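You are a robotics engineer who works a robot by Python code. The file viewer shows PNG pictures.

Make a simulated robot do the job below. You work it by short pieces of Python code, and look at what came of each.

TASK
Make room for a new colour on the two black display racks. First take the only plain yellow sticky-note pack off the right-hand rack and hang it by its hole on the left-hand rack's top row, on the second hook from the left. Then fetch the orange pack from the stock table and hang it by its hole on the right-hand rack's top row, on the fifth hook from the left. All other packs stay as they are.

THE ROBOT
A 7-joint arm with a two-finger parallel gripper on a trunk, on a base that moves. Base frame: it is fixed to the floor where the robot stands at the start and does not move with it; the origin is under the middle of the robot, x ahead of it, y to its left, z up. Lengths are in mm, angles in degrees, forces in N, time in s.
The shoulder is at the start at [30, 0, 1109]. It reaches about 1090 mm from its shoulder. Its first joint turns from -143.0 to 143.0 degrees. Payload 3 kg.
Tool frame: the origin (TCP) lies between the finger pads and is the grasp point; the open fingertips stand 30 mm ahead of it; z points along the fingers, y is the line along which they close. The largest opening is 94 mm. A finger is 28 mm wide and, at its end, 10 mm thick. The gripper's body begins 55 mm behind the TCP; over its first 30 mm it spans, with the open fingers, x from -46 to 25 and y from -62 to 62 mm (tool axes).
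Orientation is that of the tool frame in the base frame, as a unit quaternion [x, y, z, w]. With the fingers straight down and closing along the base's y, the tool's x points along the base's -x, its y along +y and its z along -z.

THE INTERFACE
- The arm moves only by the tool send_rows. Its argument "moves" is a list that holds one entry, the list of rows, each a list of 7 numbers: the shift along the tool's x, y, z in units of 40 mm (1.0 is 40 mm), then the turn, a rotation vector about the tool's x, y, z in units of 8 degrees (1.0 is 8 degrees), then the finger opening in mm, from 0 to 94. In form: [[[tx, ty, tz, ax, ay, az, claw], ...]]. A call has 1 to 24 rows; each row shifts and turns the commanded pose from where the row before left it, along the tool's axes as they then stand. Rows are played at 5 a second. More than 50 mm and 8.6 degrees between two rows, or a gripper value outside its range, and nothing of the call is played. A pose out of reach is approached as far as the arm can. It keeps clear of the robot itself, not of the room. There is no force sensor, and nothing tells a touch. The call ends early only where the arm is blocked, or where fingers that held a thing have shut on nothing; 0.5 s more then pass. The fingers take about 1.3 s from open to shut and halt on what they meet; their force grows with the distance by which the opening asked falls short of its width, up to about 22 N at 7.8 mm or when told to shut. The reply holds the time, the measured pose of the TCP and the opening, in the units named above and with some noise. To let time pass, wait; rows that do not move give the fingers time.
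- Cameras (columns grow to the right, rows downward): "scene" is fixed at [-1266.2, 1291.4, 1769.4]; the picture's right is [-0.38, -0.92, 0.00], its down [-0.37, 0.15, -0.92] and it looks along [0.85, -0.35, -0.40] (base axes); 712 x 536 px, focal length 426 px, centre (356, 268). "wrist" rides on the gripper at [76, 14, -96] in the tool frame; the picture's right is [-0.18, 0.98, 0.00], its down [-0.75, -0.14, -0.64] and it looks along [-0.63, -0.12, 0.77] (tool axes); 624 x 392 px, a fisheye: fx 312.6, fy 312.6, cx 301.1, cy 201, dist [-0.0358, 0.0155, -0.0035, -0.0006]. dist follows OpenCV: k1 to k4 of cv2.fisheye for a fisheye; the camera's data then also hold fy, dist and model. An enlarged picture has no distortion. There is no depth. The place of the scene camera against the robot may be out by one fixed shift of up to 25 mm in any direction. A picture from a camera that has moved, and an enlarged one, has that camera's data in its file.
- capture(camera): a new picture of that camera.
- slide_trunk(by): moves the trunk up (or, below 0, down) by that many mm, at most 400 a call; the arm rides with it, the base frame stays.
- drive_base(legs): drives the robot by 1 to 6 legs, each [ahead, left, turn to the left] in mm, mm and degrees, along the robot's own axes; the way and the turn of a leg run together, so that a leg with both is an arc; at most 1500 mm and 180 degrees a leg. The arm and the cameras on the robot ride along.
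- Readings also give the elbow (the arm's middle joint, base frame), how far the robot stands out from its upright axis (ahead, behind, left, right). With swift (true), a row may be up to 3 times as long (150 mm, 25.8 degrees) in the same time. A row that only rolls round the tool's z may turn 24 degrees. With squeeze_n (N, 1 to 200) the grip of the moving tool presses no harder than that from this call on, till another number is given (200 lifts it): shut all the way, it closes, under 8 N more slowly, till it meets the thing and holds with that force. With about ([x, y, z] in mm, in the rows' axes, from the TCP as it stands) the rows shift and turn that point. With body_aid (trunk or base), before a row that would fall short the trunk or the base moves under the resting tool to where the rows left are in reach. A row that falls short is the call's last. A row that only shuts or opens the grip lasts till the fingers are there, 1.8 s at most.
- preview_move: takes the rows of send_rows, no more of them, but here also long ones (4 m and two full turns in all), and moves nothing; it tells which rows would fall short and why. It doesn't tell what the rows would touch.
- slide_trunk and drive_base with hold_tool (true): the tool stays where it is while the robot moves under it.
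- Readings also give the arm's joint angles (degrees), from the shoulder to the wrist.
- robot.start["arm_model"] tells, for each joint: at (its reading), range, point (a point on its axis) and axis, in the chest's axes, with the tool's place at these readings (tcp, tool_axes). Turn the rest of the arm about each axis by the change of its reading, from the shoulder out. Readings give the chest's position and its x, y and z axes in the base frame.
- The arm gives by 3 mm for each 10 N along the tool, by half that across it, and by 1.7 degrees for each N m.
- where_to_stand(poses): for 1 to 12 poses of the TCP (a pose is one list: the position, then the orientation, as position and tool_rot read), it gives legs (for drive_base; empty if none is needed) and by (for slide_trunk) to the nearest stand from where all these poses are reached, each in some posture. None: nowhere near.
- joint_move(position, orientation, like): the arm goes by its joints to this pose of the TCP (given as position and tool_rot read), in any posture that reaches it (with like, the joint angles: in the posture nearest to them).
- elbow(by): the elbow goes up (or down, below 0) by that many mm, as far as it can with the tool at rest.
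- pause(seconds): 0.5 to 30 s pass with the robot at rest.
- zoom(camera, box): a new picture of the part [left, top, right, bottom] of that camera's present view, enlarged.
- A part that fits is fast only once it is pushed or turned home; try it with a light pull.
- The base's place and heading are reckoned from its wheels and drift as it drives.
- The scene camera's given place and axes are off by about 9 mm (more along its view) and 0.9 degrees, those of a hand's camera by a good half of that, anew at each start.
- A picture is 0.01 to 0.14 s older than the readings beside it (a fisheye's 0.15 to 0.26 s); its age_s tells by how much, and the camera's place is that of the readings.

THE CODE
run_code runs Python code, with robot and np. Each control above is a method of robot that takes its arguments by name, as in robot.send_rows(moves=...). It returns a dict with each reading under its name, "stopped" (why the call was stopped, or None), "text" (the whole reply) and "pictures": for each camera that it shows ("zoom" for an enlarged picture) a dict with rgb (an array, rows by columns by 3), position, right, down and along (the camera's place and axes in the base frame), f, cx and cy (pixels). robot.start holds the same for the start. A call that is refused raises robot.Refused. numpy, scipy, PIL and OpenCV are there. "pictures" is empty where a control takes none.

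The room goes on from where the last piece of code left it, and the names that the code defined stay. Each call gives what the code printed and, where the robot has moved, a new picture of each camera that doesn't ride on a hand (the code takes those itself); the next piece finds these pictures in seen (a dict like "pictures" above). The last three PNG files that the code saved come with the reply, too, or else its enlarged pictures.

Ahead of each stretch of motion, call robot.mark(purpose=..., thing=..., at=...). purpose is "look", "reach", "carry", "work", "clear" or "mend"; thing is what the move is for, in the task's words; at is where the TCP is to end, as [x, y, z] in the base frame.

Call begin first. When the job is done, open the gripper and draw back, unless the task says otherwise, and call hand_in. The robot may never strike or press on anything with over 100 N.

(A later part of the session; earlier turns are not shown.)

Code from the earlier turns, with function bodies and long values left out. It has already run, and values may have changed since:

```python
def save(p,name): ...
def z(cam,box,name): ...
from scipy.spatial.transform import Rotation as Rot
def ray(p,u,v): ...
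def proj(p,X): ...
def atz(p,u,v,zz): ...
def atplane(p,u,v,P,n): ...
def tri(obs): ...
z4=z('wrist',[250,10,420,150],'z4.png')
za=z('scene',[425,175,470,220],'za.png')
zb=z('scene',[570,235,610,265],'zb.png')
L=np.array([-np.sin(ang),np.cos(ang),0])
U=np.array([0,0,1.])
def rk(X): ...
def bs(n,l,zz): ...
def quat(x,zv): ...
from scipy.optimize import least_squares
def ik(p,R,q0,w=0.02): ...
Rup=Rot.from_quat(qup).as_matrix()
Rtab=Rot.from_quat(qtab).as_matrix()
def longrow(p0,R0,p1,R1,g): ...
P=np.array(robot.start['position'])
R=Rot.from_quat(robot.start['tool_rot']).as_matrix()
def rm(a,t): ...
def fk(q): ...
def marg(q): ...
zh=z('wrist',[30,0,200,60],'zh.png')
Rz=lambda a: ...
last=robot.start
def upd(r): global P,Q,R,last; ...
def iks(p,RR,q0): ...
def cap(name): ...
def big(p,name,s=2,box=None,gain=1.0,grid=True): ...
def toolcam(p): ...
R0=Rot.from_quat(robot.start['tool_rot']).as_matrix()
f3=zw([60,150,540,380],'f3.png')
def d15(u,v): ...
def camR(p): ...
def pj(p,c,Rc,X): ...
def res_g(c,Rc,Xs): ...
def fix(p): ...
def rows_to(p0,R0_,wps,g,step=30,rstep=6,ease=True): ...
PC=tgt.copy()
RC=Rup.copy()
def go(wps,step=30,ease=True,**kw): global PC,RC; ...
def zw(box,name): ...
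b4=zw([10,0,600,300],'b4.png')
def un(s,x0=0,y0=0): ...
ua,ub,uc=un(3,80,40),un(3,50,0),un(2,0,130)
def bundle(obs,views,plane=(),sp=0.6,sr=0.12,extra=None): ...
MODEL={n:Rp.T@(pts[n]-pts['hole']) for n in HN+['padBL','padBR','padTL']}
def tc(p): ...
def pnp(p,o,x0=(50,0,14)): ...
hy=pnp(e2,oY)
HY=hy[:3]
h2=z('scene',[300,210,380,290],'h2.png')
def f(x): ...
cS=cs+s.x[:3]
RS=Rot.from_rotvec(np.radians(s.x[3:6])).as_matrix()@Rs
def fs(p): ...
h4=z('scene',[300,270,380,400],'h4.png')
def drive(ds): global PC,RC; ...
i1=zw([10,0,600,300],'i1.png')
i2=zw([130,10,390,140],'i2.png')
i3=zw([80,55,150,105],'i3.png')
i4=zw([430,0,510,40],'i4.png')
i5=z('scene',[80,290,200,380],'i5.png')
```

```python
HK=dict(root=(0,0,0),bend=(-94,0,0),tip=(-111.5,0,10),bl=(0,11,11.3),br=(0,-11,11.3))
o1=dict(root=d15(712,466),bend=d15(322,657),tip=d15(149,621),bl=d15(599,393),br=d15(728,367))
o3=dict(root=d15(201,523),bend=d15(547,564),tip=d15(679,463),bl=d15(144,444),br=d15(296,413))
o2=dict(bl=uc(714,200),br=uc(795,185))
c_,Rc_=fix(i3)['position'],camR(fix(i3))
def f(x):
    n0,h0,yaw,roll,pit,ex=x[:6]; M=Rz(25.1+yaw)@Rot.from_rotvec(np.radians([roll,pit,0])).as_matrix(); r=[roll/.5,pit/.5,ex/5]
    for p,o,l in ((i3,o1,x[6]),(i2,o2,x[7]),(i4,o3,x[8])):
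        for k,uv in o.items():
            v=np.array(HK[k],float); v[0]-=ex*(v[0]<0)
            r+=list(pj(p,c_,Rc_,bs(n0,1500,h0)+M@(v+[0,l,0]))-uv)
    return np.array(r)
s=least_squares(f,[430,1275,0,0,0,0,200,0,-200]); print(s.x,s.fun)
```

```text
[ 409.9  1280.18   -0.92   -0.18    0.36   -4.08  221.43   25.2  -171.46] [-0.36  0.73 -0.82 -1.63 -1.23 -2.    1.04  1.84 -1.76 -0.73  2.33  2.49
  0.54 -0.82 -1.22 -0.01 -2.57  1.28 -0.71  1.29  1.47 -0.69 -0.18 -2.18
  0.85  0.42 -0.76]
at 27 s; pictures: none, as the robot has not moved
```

```python
RL=Rz(-0.8)@Rup
t=bs(258,1527,1279)-RL@HY
robot.mark(purpose='carry',thing='plain yellow sticky-note pack',at=t.tolist())
r=go([(t,RL)],step=26)
j2=zw([130,10,390,140],'j2.png'); big(j2,'j2.png',2,box=(0,130,624,520),gain=1.6)
j3=zw([230,0,310,60],'j3.png'); big(j3,'j3.png',1.5,gain=1.8)
j5=z('scene',[70,285,190,375],'j5.png'); big(j5,'j5.png',1.5,gain=1.4)
```

```text
stopped None | rk [ 244.37 1527.81 1229.6 ] | w 83.7 | q [-52.3  15.5  29.1  22.3   2.5 -21.4 143.2] | base [-1017.1, 956.3, 24.5] | chest [-1016.3, 958.6, 1192.0] t 28.5
  rows 7 err [-0.77 -0.63  0.57] [ 0.35  0.   -0.  ]
at 28 s; pictures: scene, j2.png, j3.png, j5.png
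```

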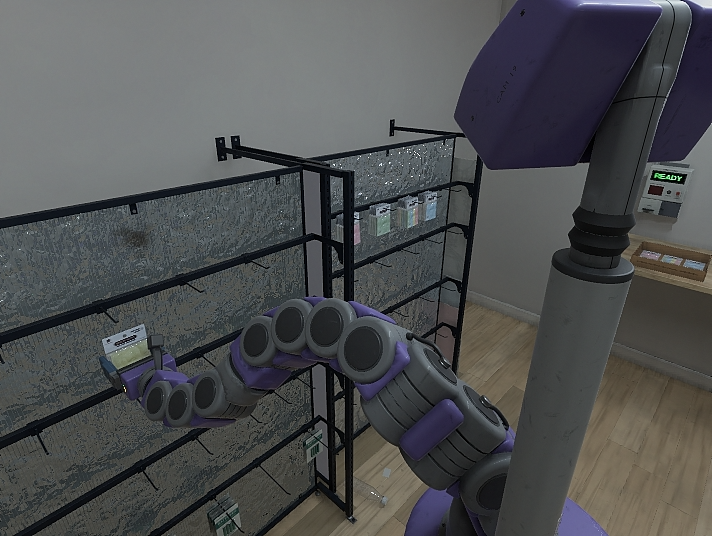

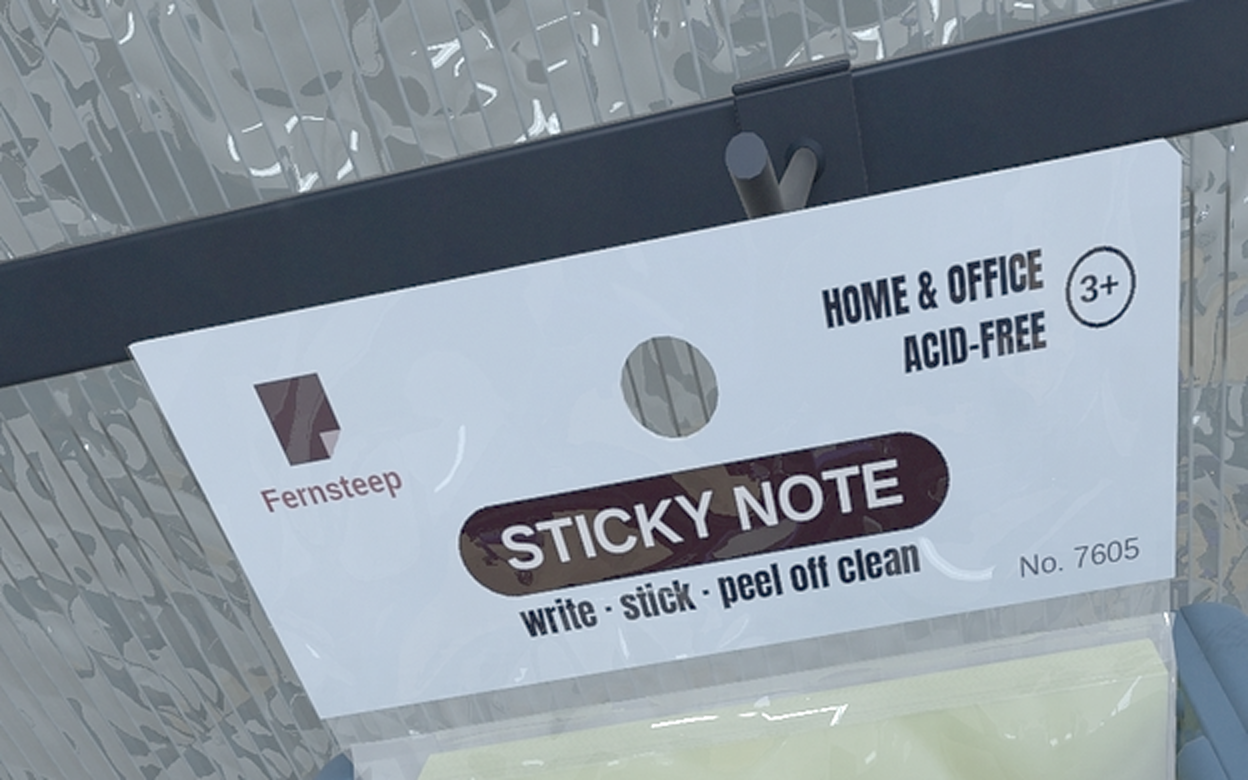

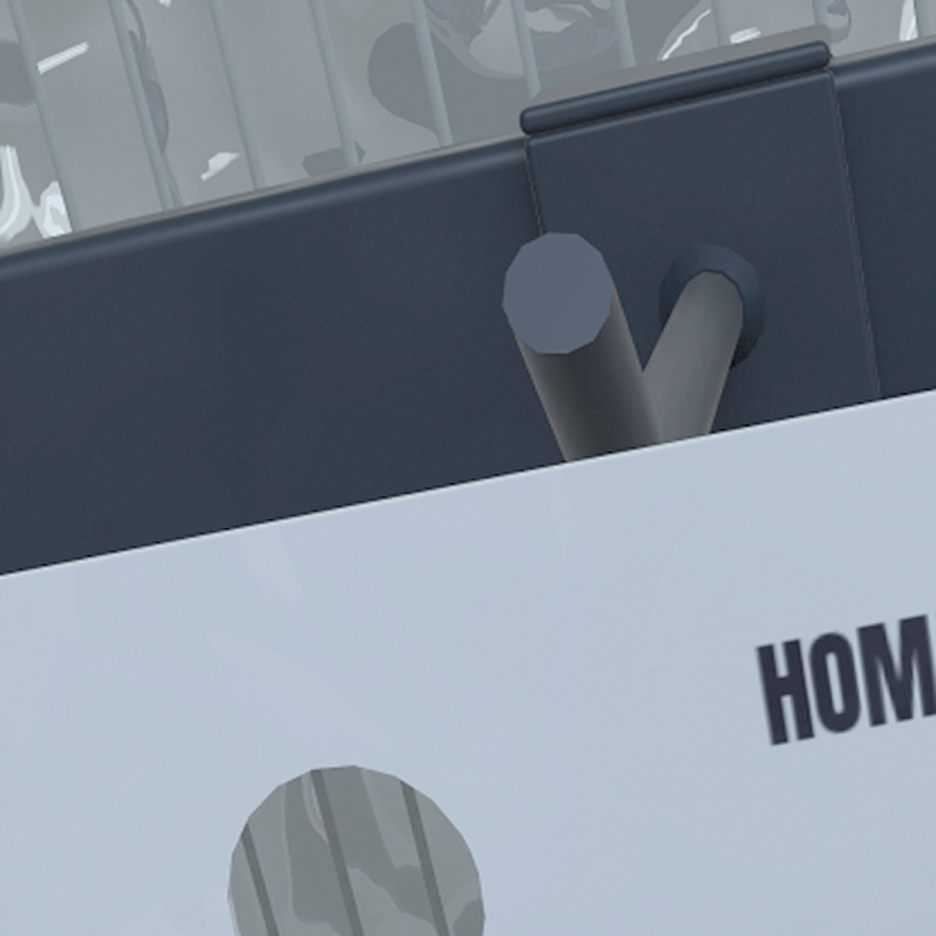

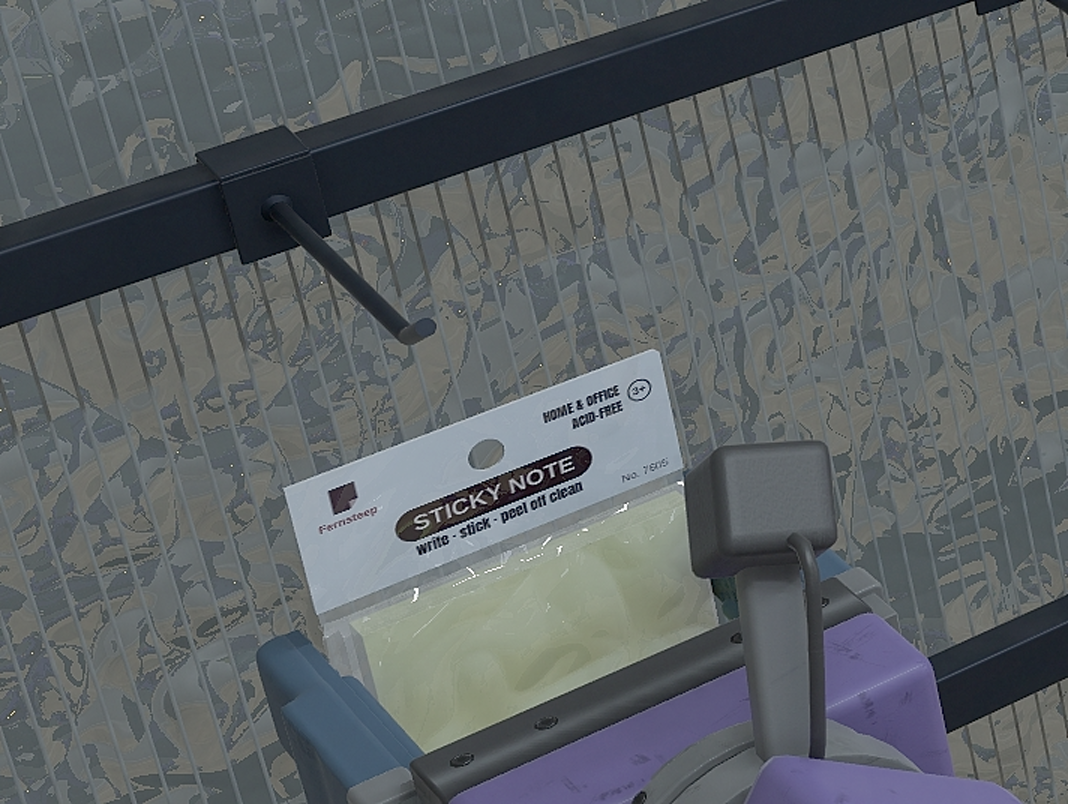

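```python
def anchor(p,o,hx):
    Rr=Rot.from_rotvec(np.radians(hx[3:])).as_matrix()
    Rm=Rot.from_matrix([R,RC]).mean().as_matrix()
    W={n:PC+Rm@(hx[:3]+Rr@MODEL[n]) for n in o}
    def f(x): return np.r_[np.concatenate([pj(p,cS+x,RS,W[n])-o[n] for n in o])/.5,x/30]
    s=least_squares(f,np.zeros(3)); print('anchor',rk(s.x),np.sqrt(np.mean(s.fun**2)))
    q=fs(p); q['position']=cS+s.x; return q
def fixc(p):
    return fix(dict(p,P=p['PC'],R=Rot.from_matrix([p['R'],p['RC']]).mean().as_matrix()))
def holec(H): return PC+Rot.from_matrix([R,RC]).mean().as_matrix()@H
sa=anchor(j5,dict(TL=d15(284,487),TR=d15(656,348),HL=d15(316,615),HR=d15(685,468),plus=d15(639,390),hole=d15(486,454)),hy)
hole=holec(HY)
for nm,a,b in (('tip',(425,327),(558,293)),('root',(276,209),(712,305)),('bl',(220,180),(527,139)),('br',(311,152),(832,69))):
    X,e=tri([(sa,*d15(*a)),(fixc(j3),*d15(*b))]); print(nm,rk(X),rk(X-hole),e)
    if nm=='tip': tip=X
    if nm=='root': root=X
dep=(tip-fixc(j3)['position'])@fixc(j3)['along']; print('wire',(613-503)/1.5/j3['f']*dep)
nrm=np.cross(root-tip,U); print('bend',rk(atplane(sa,*d15(408,334),tip,nrm)-tip))
print([rk(tri([(fixc(j3),*d15(*a)),(fix(i2),*b)])[0]) for a,b in (((527,139),o2['bl']),((832,69),o2['br']))])
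```

```text
anchor [-5.67 33.98  3.58] 0.9938623605828746
tip [ 306.68 1520.48 1289.98] [48.68 -6.56 10.98] [0.3, 0.3]
root [ 417.85 1518.46 1278.7 ] [159.84  -8.58  -0.3 ] [0.2, 0.2]
bl [ 419.37 1529.03 1290.7 ] [161.36   1.99  11.7 ] [0.6, 0.6]
br [ 418.71 1507.21 1290.62] [160.7  -19.83  11.62] [0.5, 0.5]
wire 4.604550557053569
bend [15.62 -0.28 -8.34]
[array([ 356.5 , 1527.04, 1294.64]), array([ 352.06, 1509.44, 1294.77])]
at 28 s; pictures: none, as the robot has not moved
```

```python
t=PC+(tip+bs(-6,0.1,2.0)-hole)
robot.mark(purpose='carry',thing='plain yellow sticky-note pack',at=t.tolist())
r=go([t],step=14)
k3=zw([220,25,295,95],'k3.png'); big(k3,'k3.png',1.5,gain=1.8)
k5=z('scene',[80,295,160,355],'k5.png'); big(k5,'k5.png',1.5,gain=1.6)
```

```text
stopped None | rk [ 288.71 1520.85 1241.9 ] | w 83.7 | q [-54.5  17.2  28.4  18.3   4.6 -17.5 146. ] | base [-1017.1, 956.4, 24.5] | chest [-1016.2, 958.5, 1192.0] t 29.9
  rows 5 err [ 0.89 -1.13 -0.11] [ 0.43 -0.02 -0.08]
at 30 s; pictures: scene, k3.png, k5.png
```

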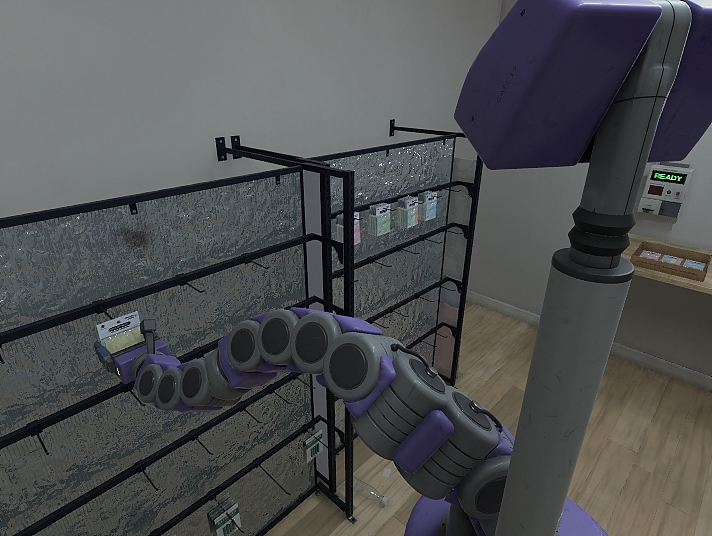

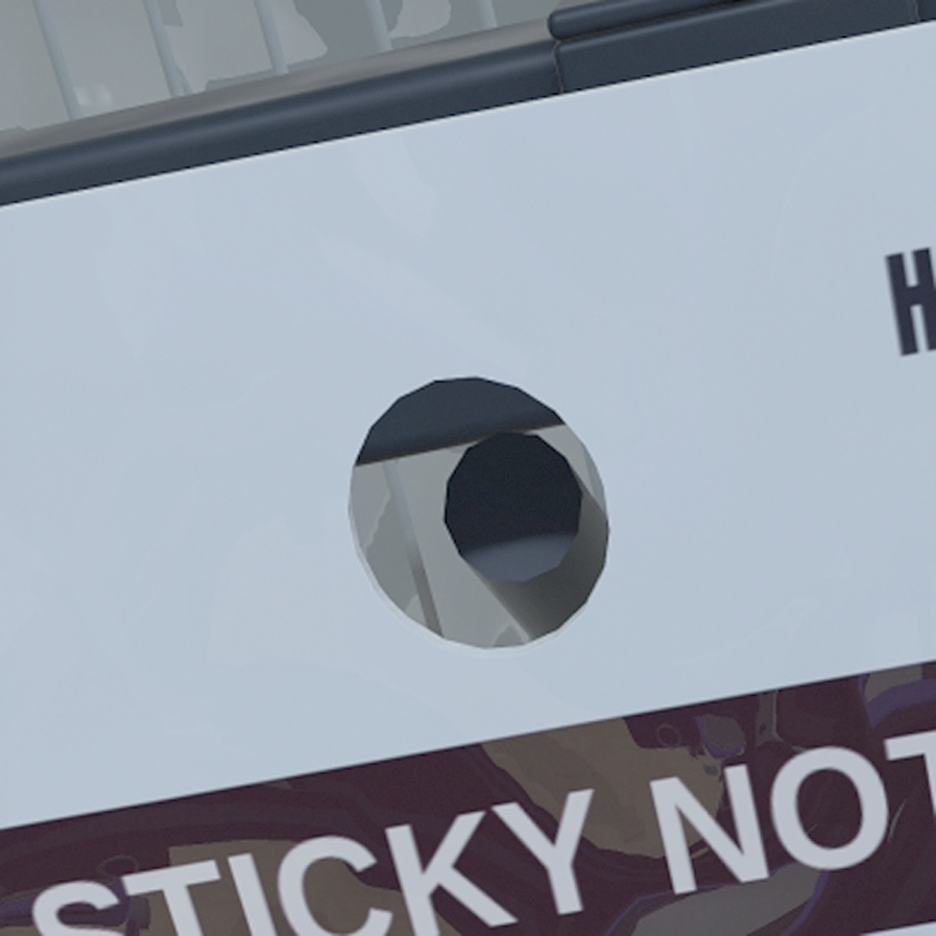

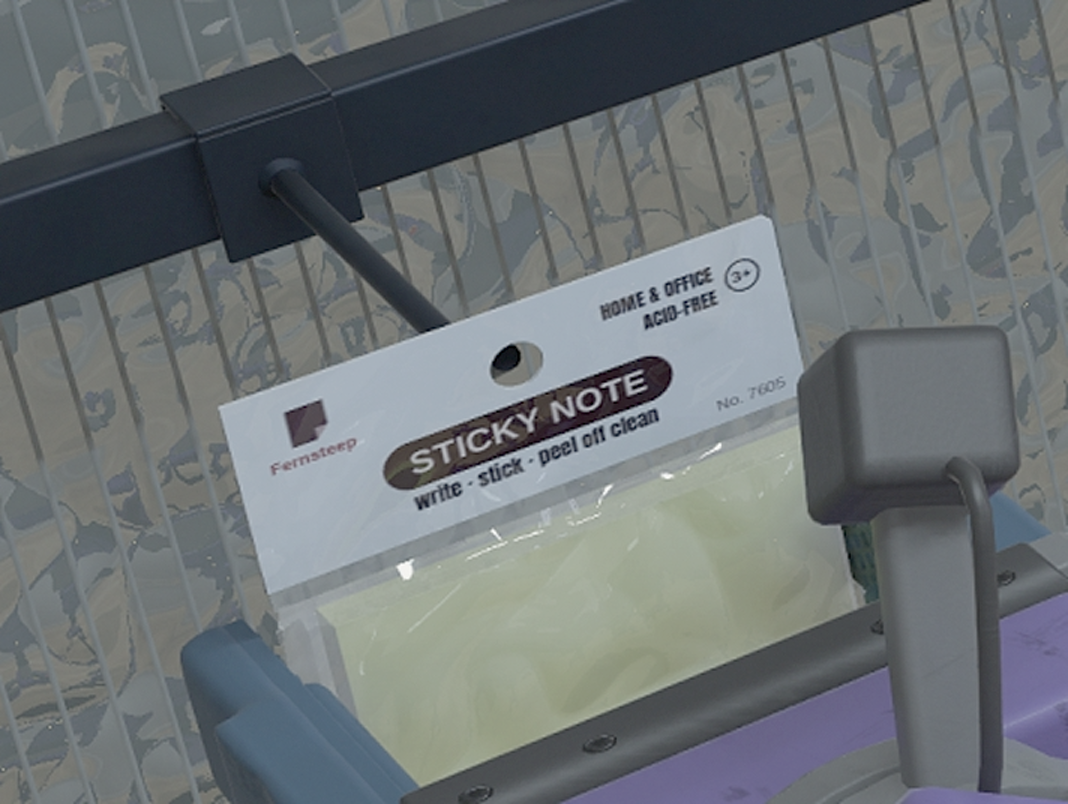

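```python
hole=holec(HY)
def shifted(p,uv,X):
    o,d=ray(p,*uv); q=dict(p); q['position']=X-d*((X-o)@d); return q
X,e=tri([(shifted(fs(k5),d15(516.5,363.5),hole),*d15(506.5,359)),(shifted(fixc(k3),d15(478.5,515),hole),*d15(513,507))])
dt=rk(X-hole); print(dt,e)
if abs(dt[0]-6)<3 and abs(dt[1])<1 and abs(dt[2]+1.5)<1.5:
    T=PC+(X-hole)
    path=[(-2,0,0.8),(3,-0.05,-1.7),(8,-0.15,-4.5),(13,-0.25,-7.4),(18,-0.3,-10),(24,-0.4,-10.3)]
    robot.mark(purpose='carry',thing='plain yellow sticky-note pack',at=(T+bs(*path[-1])).tolist())
    r=go([T+bs(*d) for d in path],ease=False)
    l2=zw([130,10,390,140],'l2.png'); big(l2,'l2.png',2,box=(0,130,624,520),gain=1.6)
    l5=z('scene',[80,295,160,355],'l5.png'); big(l5,'l5.png',1.5,gain=1.6)
```

```text
[ 5.09 -0.19 -1.2 ] [0.2, 0.2]
stopped None | rk [ 317.01 1521.17 1230.3 ] | w 83.7 | q [-55.7  20.   27.2  15.2   6.8 -14.9 151.1] | base [-1017.1, 956.3, 24.5] | chest [-1016.1, 958.8, 1192.0] t 31.5
  rows 6 err [ 0.11 -0.23 -0.21] [ 0.04  0.   -0.  ]
at 31 s; pictures: scene, l2.png, l5.png
```

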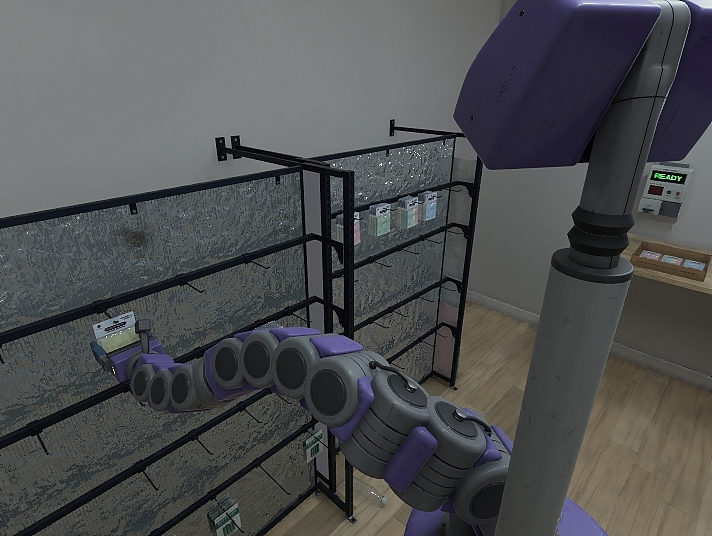

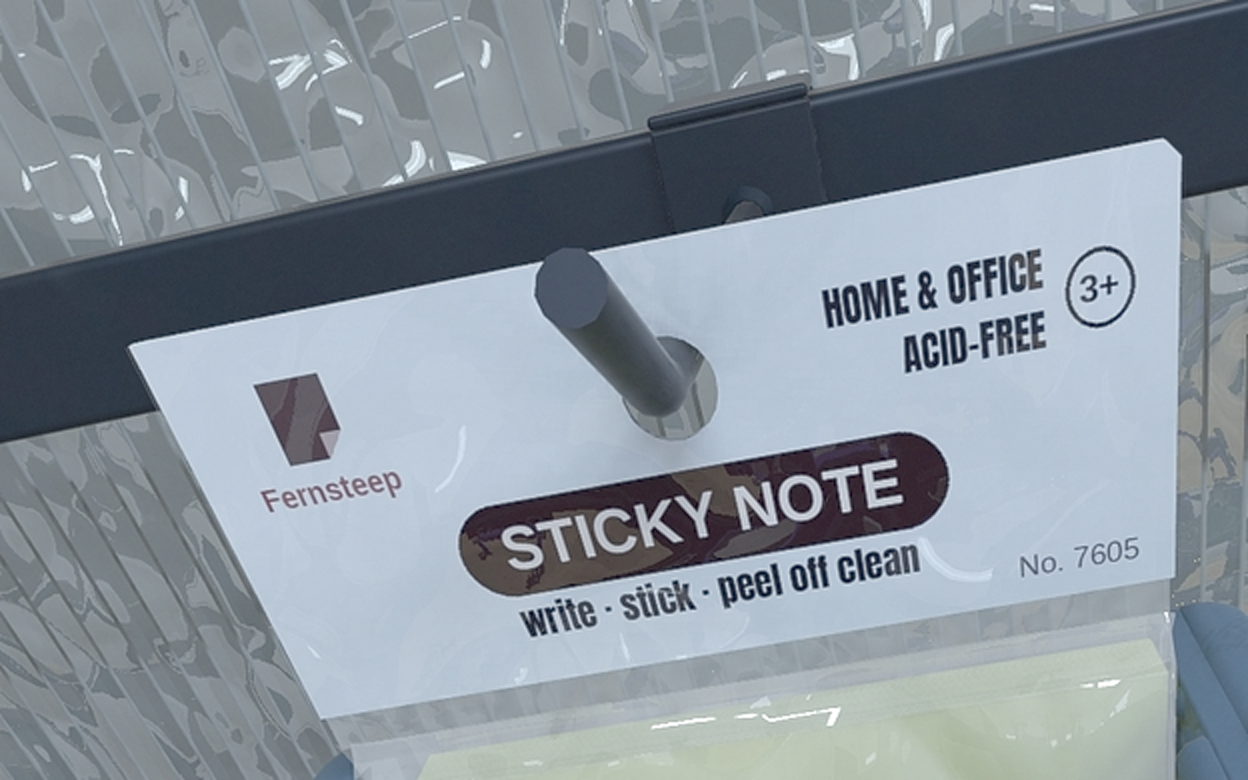

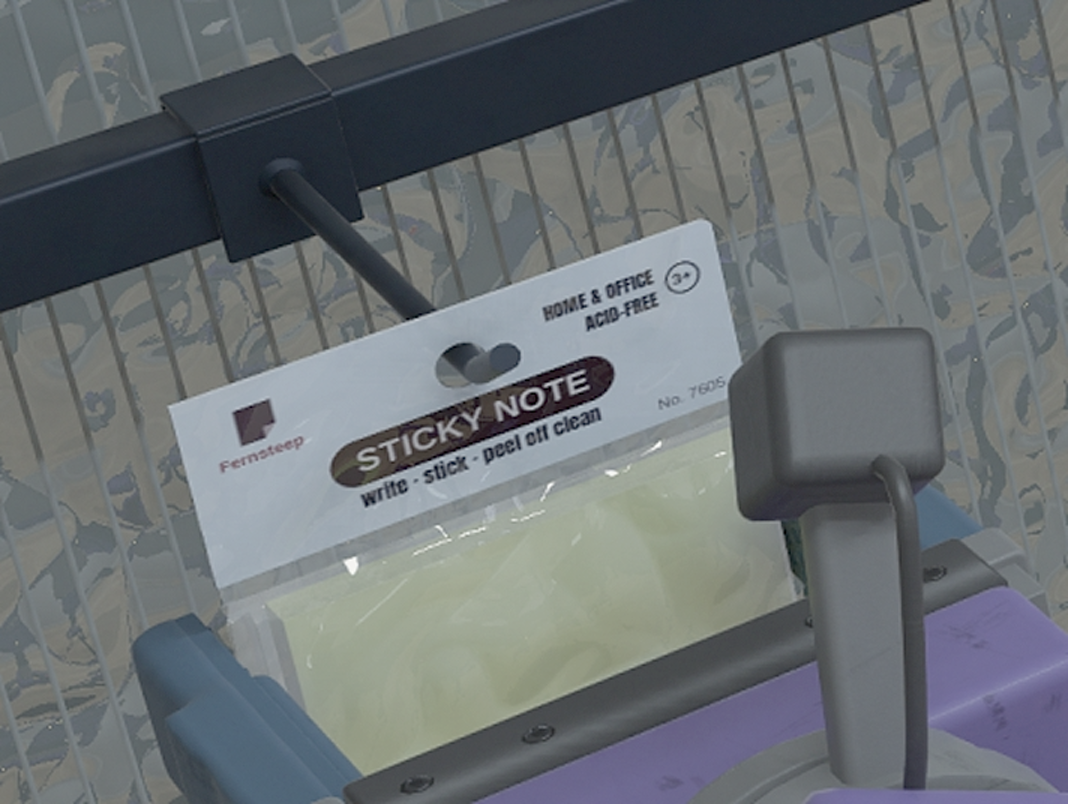

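```python
T=PC.copy()
path=[(3,0.4,1.0),(11,0.4,1.1),(21,0.3,1.0),(31,0.1,0.8),(38,0,0.4),(41,0,0)]
robot.mark(purpose='carry',thing='plain yellow sticky-note pack',at=(T+bs(*path[-1])).tolist())
r=go([T+bs(*d) for d in path],ease=False)
m2=zw([130,10,390,140],'m2.png'); big(m2,'m2.png',2,box=(0,130,624,520),gain=1.6)
```

```text
stopped None | rk [ 358.35 1521.02 1229.5 ] | w 83.7 | q [-55.1  23.8  24.8  10.5  12.8 -10.7 155. ] | base [-1017.1, 956.3, 24.5] | chest [-1016.0, 959.0, 1192.0] t 32.9
  rows 6 err [ 0.45 -0.38 -1.01] [0.2 0.  0. ]
at 33 s; pictures: scene, m2.png
```

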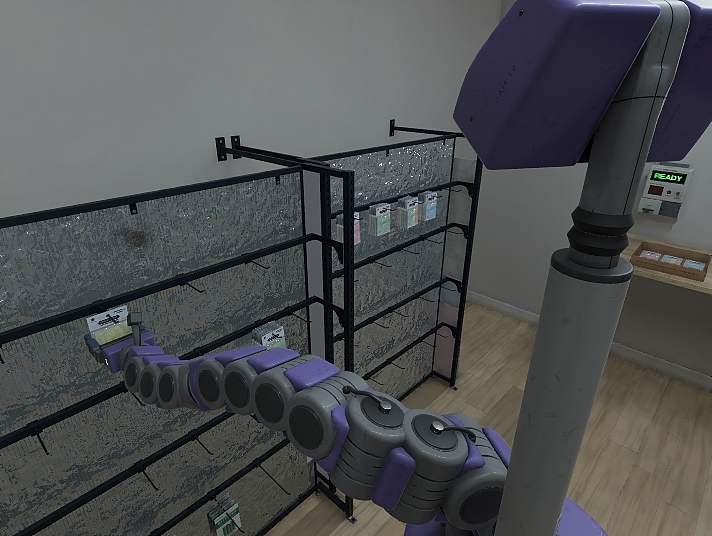

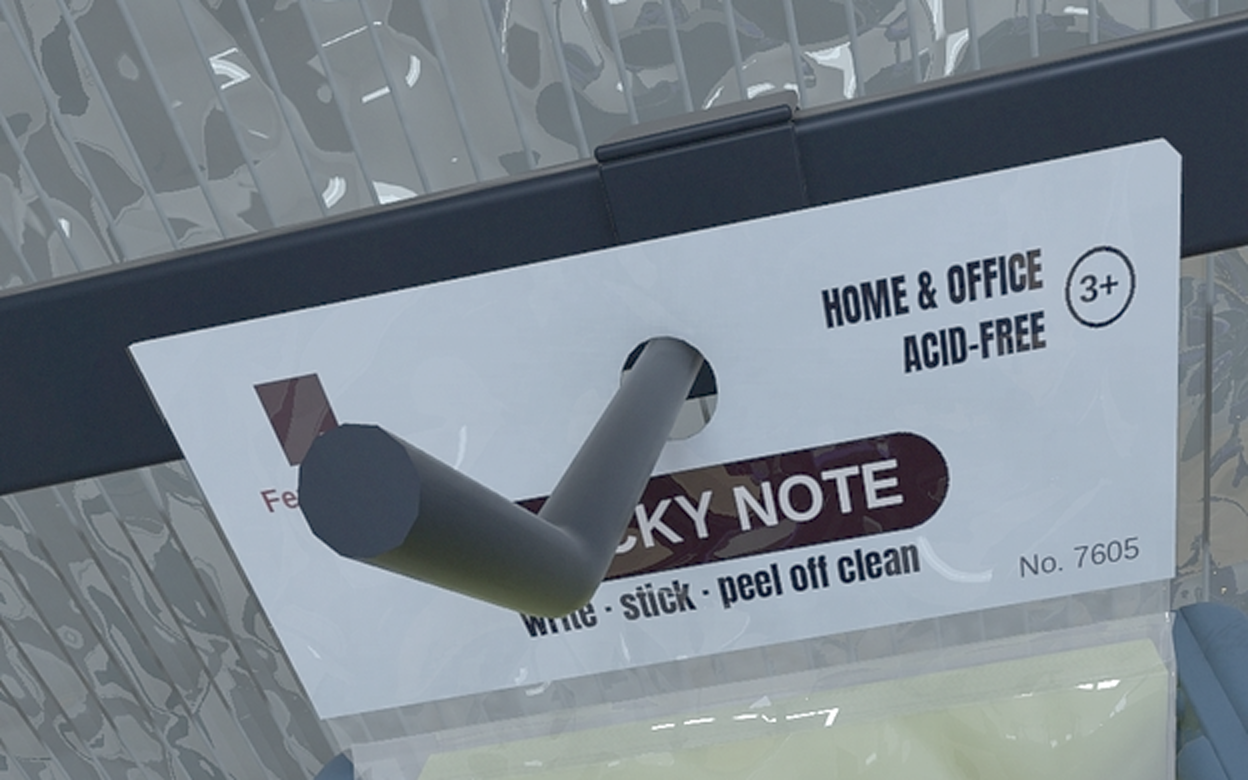

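```python
t=PC+RC@np.array([0,0,-205.])
robot.mark(purpose='clear',thing='plain yellow sticky-note pack',at=t.tolist())
G=94
upd(robot.send_rows(moves=[[[0,0,0,0,0,0,94]]]))
if last['gripper_width']>92:
    r=go([t],step=36)
w7=cap('w7.png')
n5=z('scene',[0,240,270,440],'n5.png'); big(n5,'n5.png',1.2,gain=1.3)
```

```text
stopped None | rk [ 358.26 1521.28 1229.5 ] | w 94.0 | q [-55.1  23.7  24.8  10.5  12.9 -10.7 154.8] | base [-1017.1, 956.4, 24.5] | chest [-1016.0, 959.0, 1192.0] t 33.4
stopped None | rk [ 153.73 1522.9  1230.7 ] | w 94.0 | q [-43.2  12.3  28.9  30.4  -0.3 -28.6 137.6] | base [-1017.2, 956.4, 24.5] | chest [-1016.2, 956.8, 1192.2] t 35.7
  rows 9 err [ 0.8  -1.36  0.19] [0.2 0.  0. ]
at 36 s; pictures: scene, w7.png, n5.png
```

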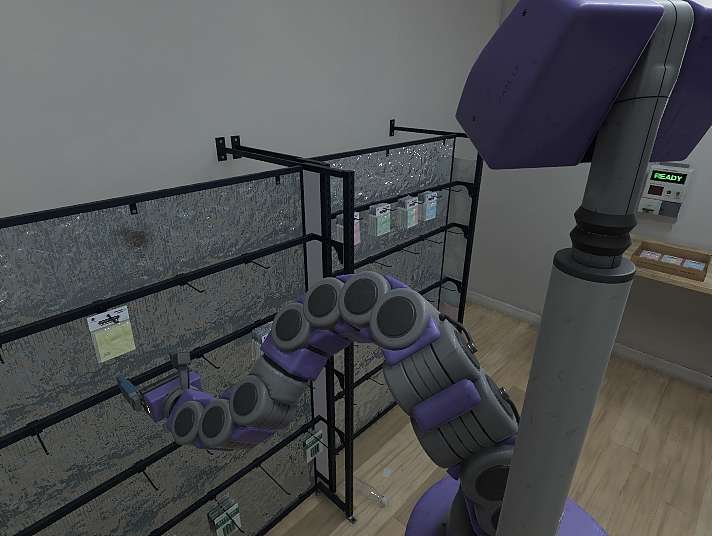

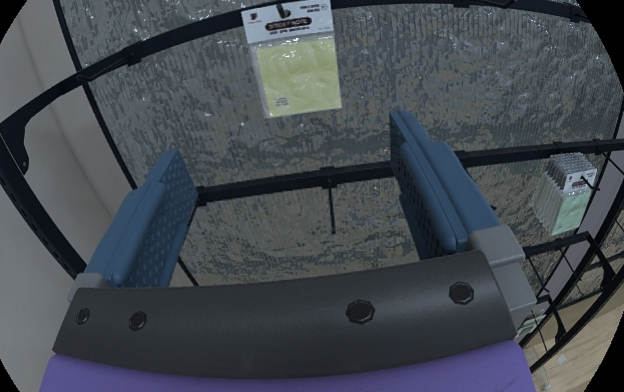

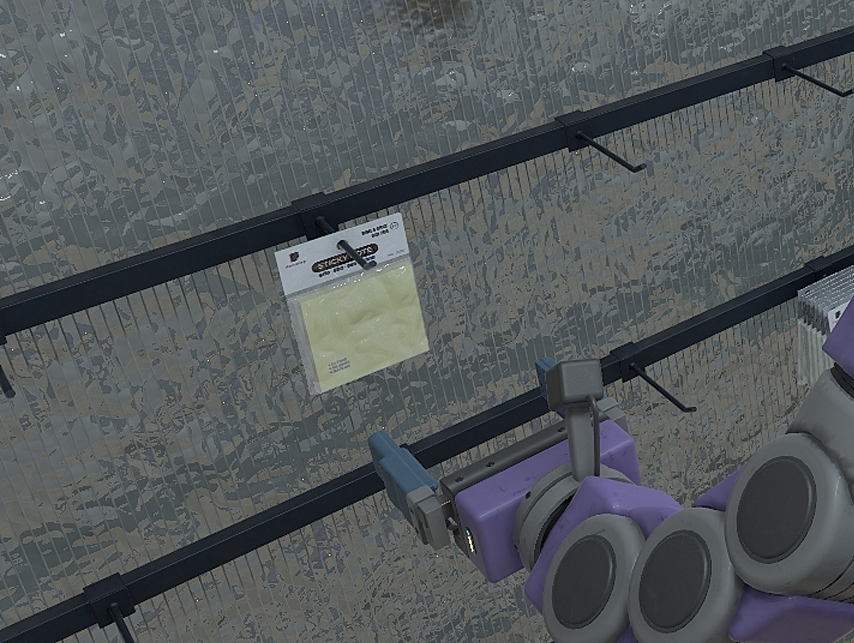

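```python
zh['P']=z4['P'];zh['R']=R0; fh=fix(zh)
oo=dict(TL=(165,472),TR=(141,513),HL=(130,447),HR=(107,489),padBL=(27,384),padBR=(11,426))
ob=dict(TL=(121,280),TR=(202,218),HL=(223,307),HR=(304,240),padBR=(558,296))
def f(x):
    M=Rz(x[3])@Rtab
    return np.concatenate([pj(zh,fh['position'],camR(fh),bs(*x[:3])+M@MODEL[n])-uv for n,uv in oo.items()]+[(pj(zb,cS+x[4:7],RS,bs(*x[:3])+M@MODEL[n])-uv)/1.5 for n,uv in ob.items()]+[x[4:7]/8])
s=least_squares(f,[-20,-730,890,0,0,0,0]); print(s.x,s.fun)
OH=s.x[:4].copy()
RO=Rz(OH[3])@Rtab
tO=bs(*OH[:3])-RO@np.array([52,0,170.])
robot.mark(purpose='reach',thing='orange pack',at=tO.tolist())
drive([(-75,-640),(140,-895)])
print(rk(np.r_[last['robot x, y, heading'][:2],0]))
w8=cap('w8.png')
o1_=zw([240,0,360,60],'o1.png'); big(o1_,'o1.png',1.5,gain=1.8)
o5=z('scene',[425,175,525,250],'o5.png'); big(o5,'o5.png',1.5,gain=1.4)
```

```text
[ -25.01 -794.87  874.54   -1.09   -9.43    3.41   -3.64] [-0.86  1.16  0.49 -0.43 -0.93  0.44 -0.1   0.65  1.58 -1.88 -0.32  0.42
 -0.45  0.27 -0.82  0.29  0.01 -0.56 -0.23  1.52  1.46 -1.41 -1.18  0.43
 -0.45]
stopped None | rk [ 223.51  -61.52 1230.3 ] | w 94.0 | q [-43.4  12.3  28.9  30.4  -0.3 -28.7 137.6] | base [-292.5, -442.1, 23.4] | chest [-289.0, -439.0, 1192.4] t 43.5
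  err [ 3.33  0.95 -0.21] [ 0.21 -0.06  0.1 ]
[-452.42 -276.27    0.  ]
at 44 s; pictures: scene, w8.png, o1.png, o5.png
```

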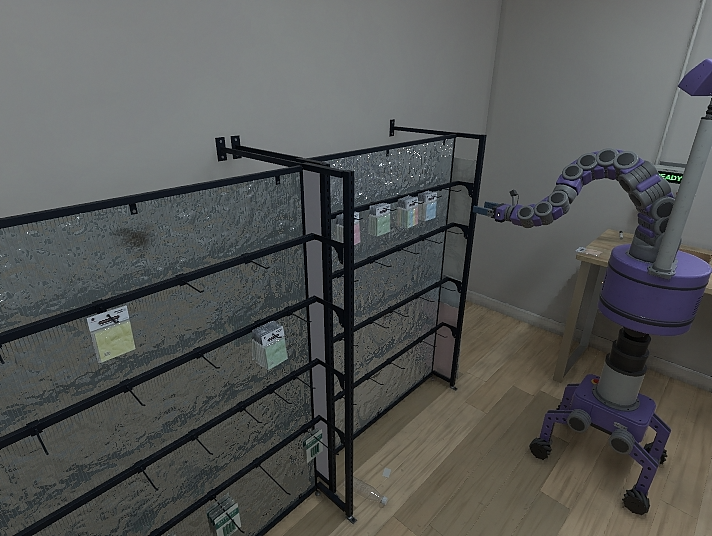

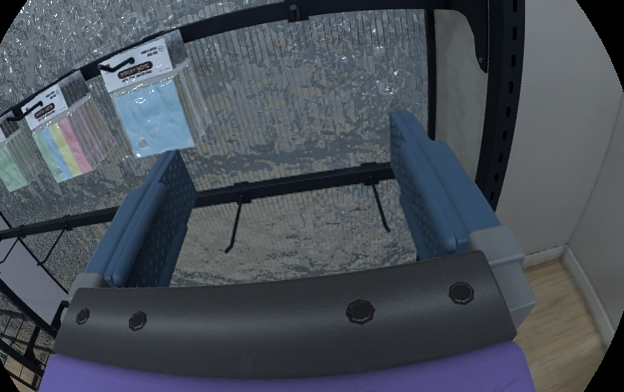

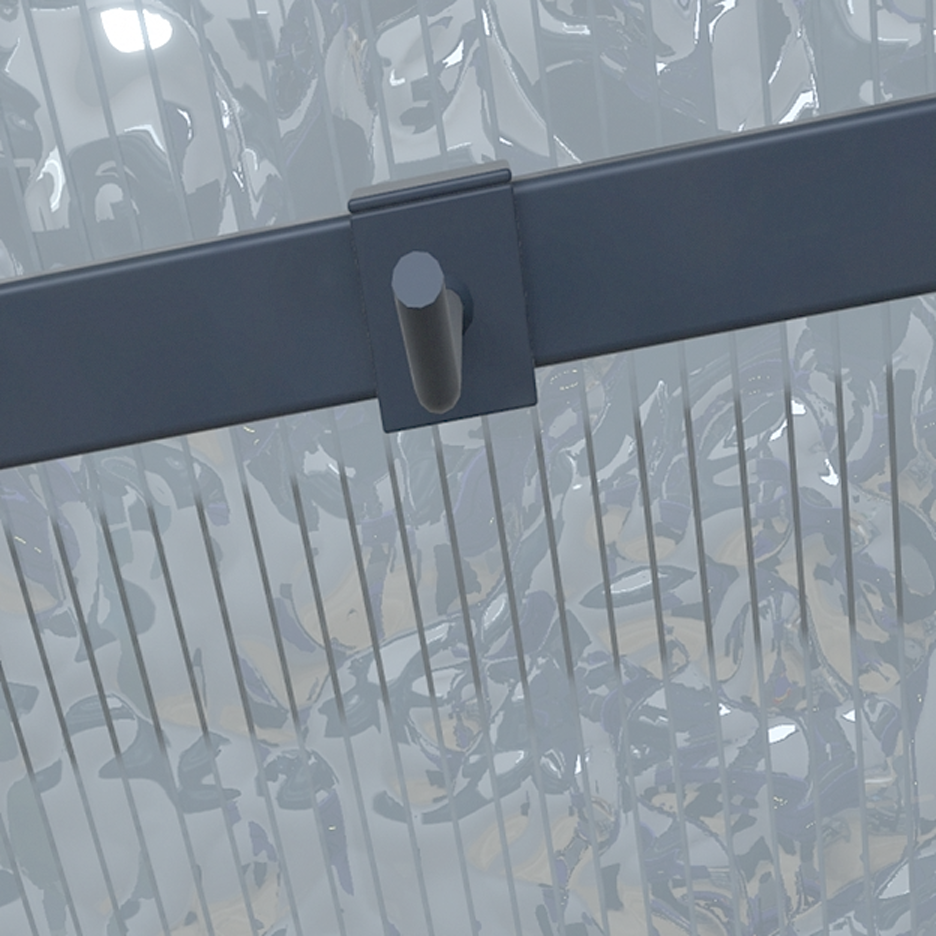

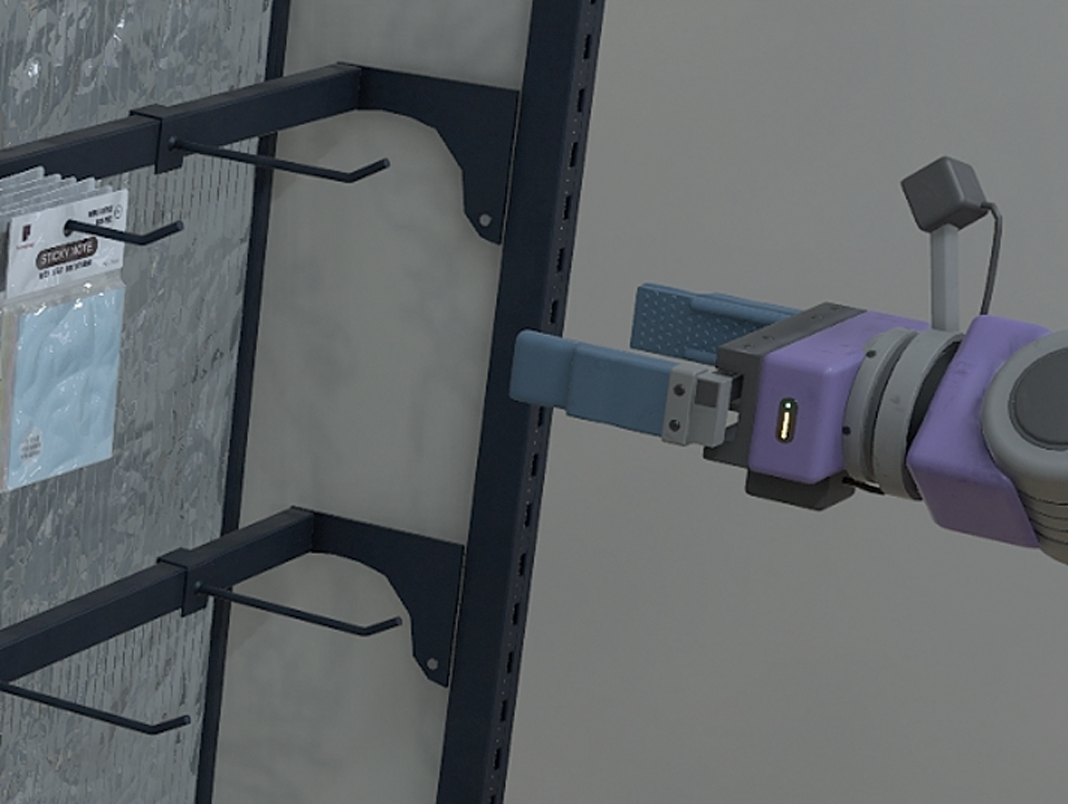

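```python
PC=PC+bs(3,0.8,0)
oh=dict(bend=d15(438,388),tip=d15(418.5,280),bl=d15(352,214),br=d15(511,183))
fo=fix(o1_)
def f(x):
    M=Rz(25.1+x[3]); return np.concatenate([pj(o1_,fo['position'],camR(fo),bs(*x[:3])+M@np.array(HK[k],float))-uv for k,uv in oh.items()])
s=least_squares(f,[468,-64,1278,0]); print(s.x,s.fun); H5=s.x.copy()
print('scene: fingertip',rk(atz(fs(o5),*d15(637,288),P[2]+14.4)),rk(P+R@np.array([14.4,48.9,30])))
tO=bs(*OH[:3])+bs(-12,0,0)-RO@np.array([52,0,150.])
q,e=iks(tO,RO,[56,19,2,17,0,18,127.]); print(rk(tO),q,e)
C=np.array(last['chest axes']).T; ch=np.array(last['chest position'])
for s_ in np.linspace(0,1,11):
    p_,R_,_=fk(Q+(q-Q)*s_); print(rk(ch+C@(p_+R_[:,2]*30)).round(),rk(ch+C@(p_+R_@[95,14,-96])).round())
rows=rows_to(PC,RC,[(tO,RO)],94,step=49,rstep=8.4); print(len(rows))
print(robot.preview_move(moves=[[longrow(PC,RC,tO,RO,94)]])['text'])
```

```text
[ 473.54  -81.39 1277.61   -1.56] [ 1.18 -1.5  -0.82  1.53 -0.69  1.83  0.34 -2.06]
scene: fingertip [ 258.22  -94.49 1244.7 ] [ 252.07 -111.31 1244.59]
[ -89.   -793.88 1024.54] [ 55.17  19.83   0.41  15.88  -0.4   18.95 123.67] 0.009178099154831528
[ 250.  -65. 1232.] [ 124.  -75. 1327.]
[ 296. -143. 1207.] [ 179. -142. 1314.]
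[ 324. -232. 1178.] [ 222. -218. 1299.]
[ 334. -326. 1148.] [ 250. -301. 1280.]
[ 323. -422. 1117.] [ 261. -389. 1259.]
[ 291. -515. 1086.] [ 256. -476. 1236.]
[ 240. -600. 1058.] [ 233. -561. 1212.]
[ 172. -673. 1034.] [ 195. -640. 1187.]
[  92. -731. 1014.] [ 142. -709. 1163.]
[   3. -771. 1001.] [  78. -766. 1140.]
[ -89. -794.  995.] [   6. -810. 1121.]
26
would fall short: row 1 (row 1: joint 4, 7 at its end (1 is at the shoulder); short by 628.0 mm and 69.0 degrees; another posture of the arm reaches the last pose; with body_aid the robot looks for a place from which the rows are in reach)
at 44 s; pictures: scene
```

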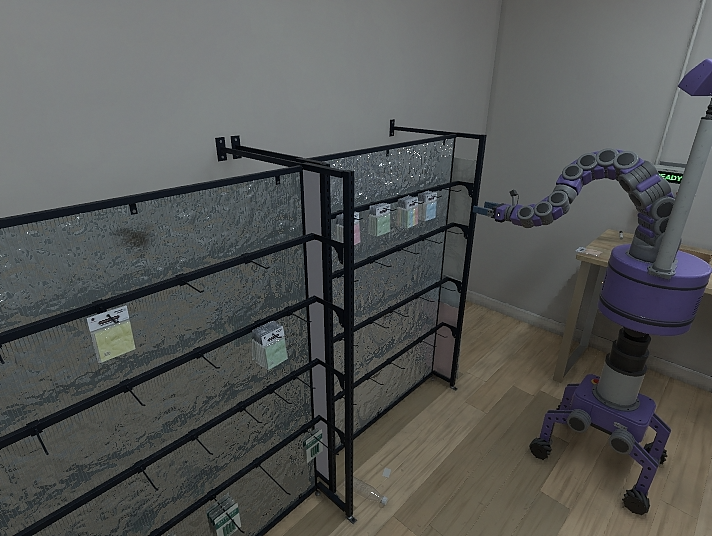

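```python
RO=Rz(-2.2)@Rtab
tO=bs(*OH[:3])+bs(-9,-8,0)-RO@np.array([52,0,140.])
def arc(p0,R0_,c1,c2,p1,R1,yaw=0,n=24):
    u=np.linspace(0,1,400)[:,None]; B=(1-u)**3*p0+3*(1-u)**2*u*c1+3*(1-u)*u*u*c2+u**3*p1
    S=np.r_[0,np.cumsum(np.linalg.norm(np.diff(B,axis=0),axis=1))]
    v=np.minimum(np.minimum(np.arange(1,n+1),np.arange(n,0,-1))/4,1); ss=np.cumsum(v)/v.sum()
    rv=Rot.from_matrix(R0_.T@R1).as_rotvec(); out=[]
    for s_ in ss:
        out.append((np.array([np.interp(s_*S[-1],S,B[:,k]) for k in range(3)]),Rz(yaw*np.sin(np.pi*s_))@R0_@Rot.from_rotvec(rv*s_).as_matrix()))
    return out,S[-1]/v.sum()
for yaw in (0,-15,-30):
    wps,mx=arc(PC,RC,bs(240,-380,1190),bs(140,-680,1090),tO,RO,yaw)
    print(yaw,mx,robot.preview_move(moves=[rows_to(PC,RC,wps,94,step=50,rstep=8.6,ease=False)])['text'])
    q=Q.copy()
    for i,(p_,R_) in enumerate(wps):
        q,e=iks(p_,R_,q)
        if i%3==2: print('   ',rk(p_).round(),q.round(),round(e,1),round(marg(q)))
```

```text
0 41.551609095656225 every row is in reach
    [ 225. -123. 1222.] [-32.  11.  25.  32.   3. -26. 140.] 0.0 21
    [ 219. -246. 1200.] [-13.  10.  25.  32.   2. -19. 135.] 0.0 18
    [ 201. -366. 1174.] [  1.   9.  24.  31.   6. -10. 126.] 0.0 23
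    [ 168. -482. 1143.] [ 13.  10.  20.  28.  28.  -1. 105.] 0.0 32
    [ 119. -591. 1108.] [ 33.  13.   4.  24.  40.   7. 106.] 0.0 51
    [  52. -689. 1070.] [ 52.  16.  -7.  20.  35.  13. 115.] 0.0 57
    [ -35. -769. 1033.] [ 64.  19. -10.  16.  19.  18. 123.] 0.0 49
    [ -86. -801. 1015.] [ 65.  21.  -8.  15.   9.  19. 124.] 0.0 48
-15 41.551609095656225 every row is in reach
    [ 225. -123. 1222.] [-35.  11.  25.  31.   8. -27. 140.] 0.0 23
    [ 219. -246. 1200.] [-20.  10.  24.  32.  15. -21. 135.] 0.0 20
    [ 201. -366. 1174.] [ -6.   9.  23.  31.  23. -15. 125.] 0.0 24
    [ 168. -482. 1143.] [  8.  10.  20.  28.  43.  -7. 105.] 0.0 32
    [ 119. -591. 1108.] [ 13.  12.  24.  24. 119.  -7.  13.] 0.1 23
    [  52. -689. 1070.] [ 14.  15.  27.  18. 148. -14. -30.] 0.1 16
    [ -35. -769. 1033.] [ 20.  19.  26.  12. 158. -20. -52.] 0.1 6
    [ -86. -801. 1015.] [ 24.  21.  24.  11. 158. -22. -59.] 0.1 6
-30 41.551609095656225 every row is in reach
    [ 225. -123. 1222.] [-38.  12.  24.  31.  13. -27. 140.] 0.0 23
    [ 219. -246. 1200.] [-27.  10.  23.  31.  27. -24. 135.] 0.0 25
    [ 201. -366. 1174.] [-14.   9.  22.  30.  39. -18. 127.] 0.0 27
    [ 168. -482. 1143.] [  1.  10.  20.  28.  54. -12. 109.] 0.0 31
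    [ 119. -591. 1108.] [ 14.  12.  20.  25. 100.  -7.  51.] 0.0 31
    [  52. -689. 1070.] [ 15.  14.  26.  19. 142. -13. -15.] 0.1 19
    [ -35. -769. 1033.] [ 20.  19.  26.  13. 158. -20. -48.] 0.1 6
    [ -86. -801. 1015.] [ 24.  21.  24.  11. 158. -22. -59.] 0.1 6
at 44 s; pictures: scene
```

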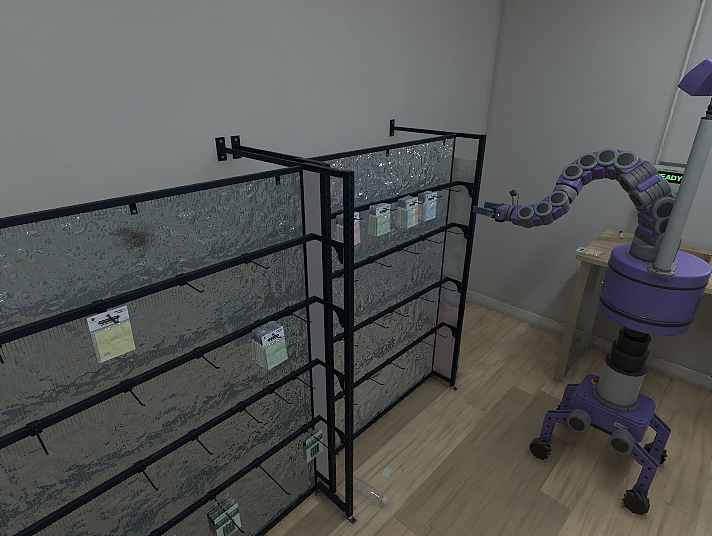

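```python
tO=bs(*OH[:3])+bs(-9,-8,0)-RO@np.array([52,0,135.])+bs(25,22,0)
wps,mx=arc(PC,RC,bs(240,-380,1190),bs(150,-660,1090),tO,RO,0)
robot.mark(purpose='reach',thing='orange pack',at=tO.tolist())
def gopath(wps):
    global PC,RC
    rows=rows_to(PC,RC,wps,G,step=50,rstep=8.6,ease=False)
    pv=robot.preview_move(moves=[rows])['text']
    if 'every row' not in pv: print(pv); return
    upd(robot.send_rows(moves=[rows])); PC,RC=wps[-1][0].copy(),wps[-1][1].copy()
    print('  rows',len(rows),'err',rk(P-PC),np.degrees(Rot.from_matrix(RC.T@R).as_rotvec()))
gopath(wps)
w9=cap('w9.png')
p1=zw([220,10,430,200],'p1.png'); big(p1,'p1.png',2,gain=1.1)
```

```text
stopped None | rk [ -58.87 -776.56 1007.9 ] | w 94.0 | q [ 47.4  20.4   4.3  15.6  -5.1  18.7 128.1] | base [-292.7, -441.9, 23.4] | chest [-289.1, -440.0, 1191.2] t 49.4
  rows 24 err [ 2.09  2.32 -1.64] [ 0.02 -0.11 -0.28]
at 49 s; pictures: scene, w9.png, p1.png
```

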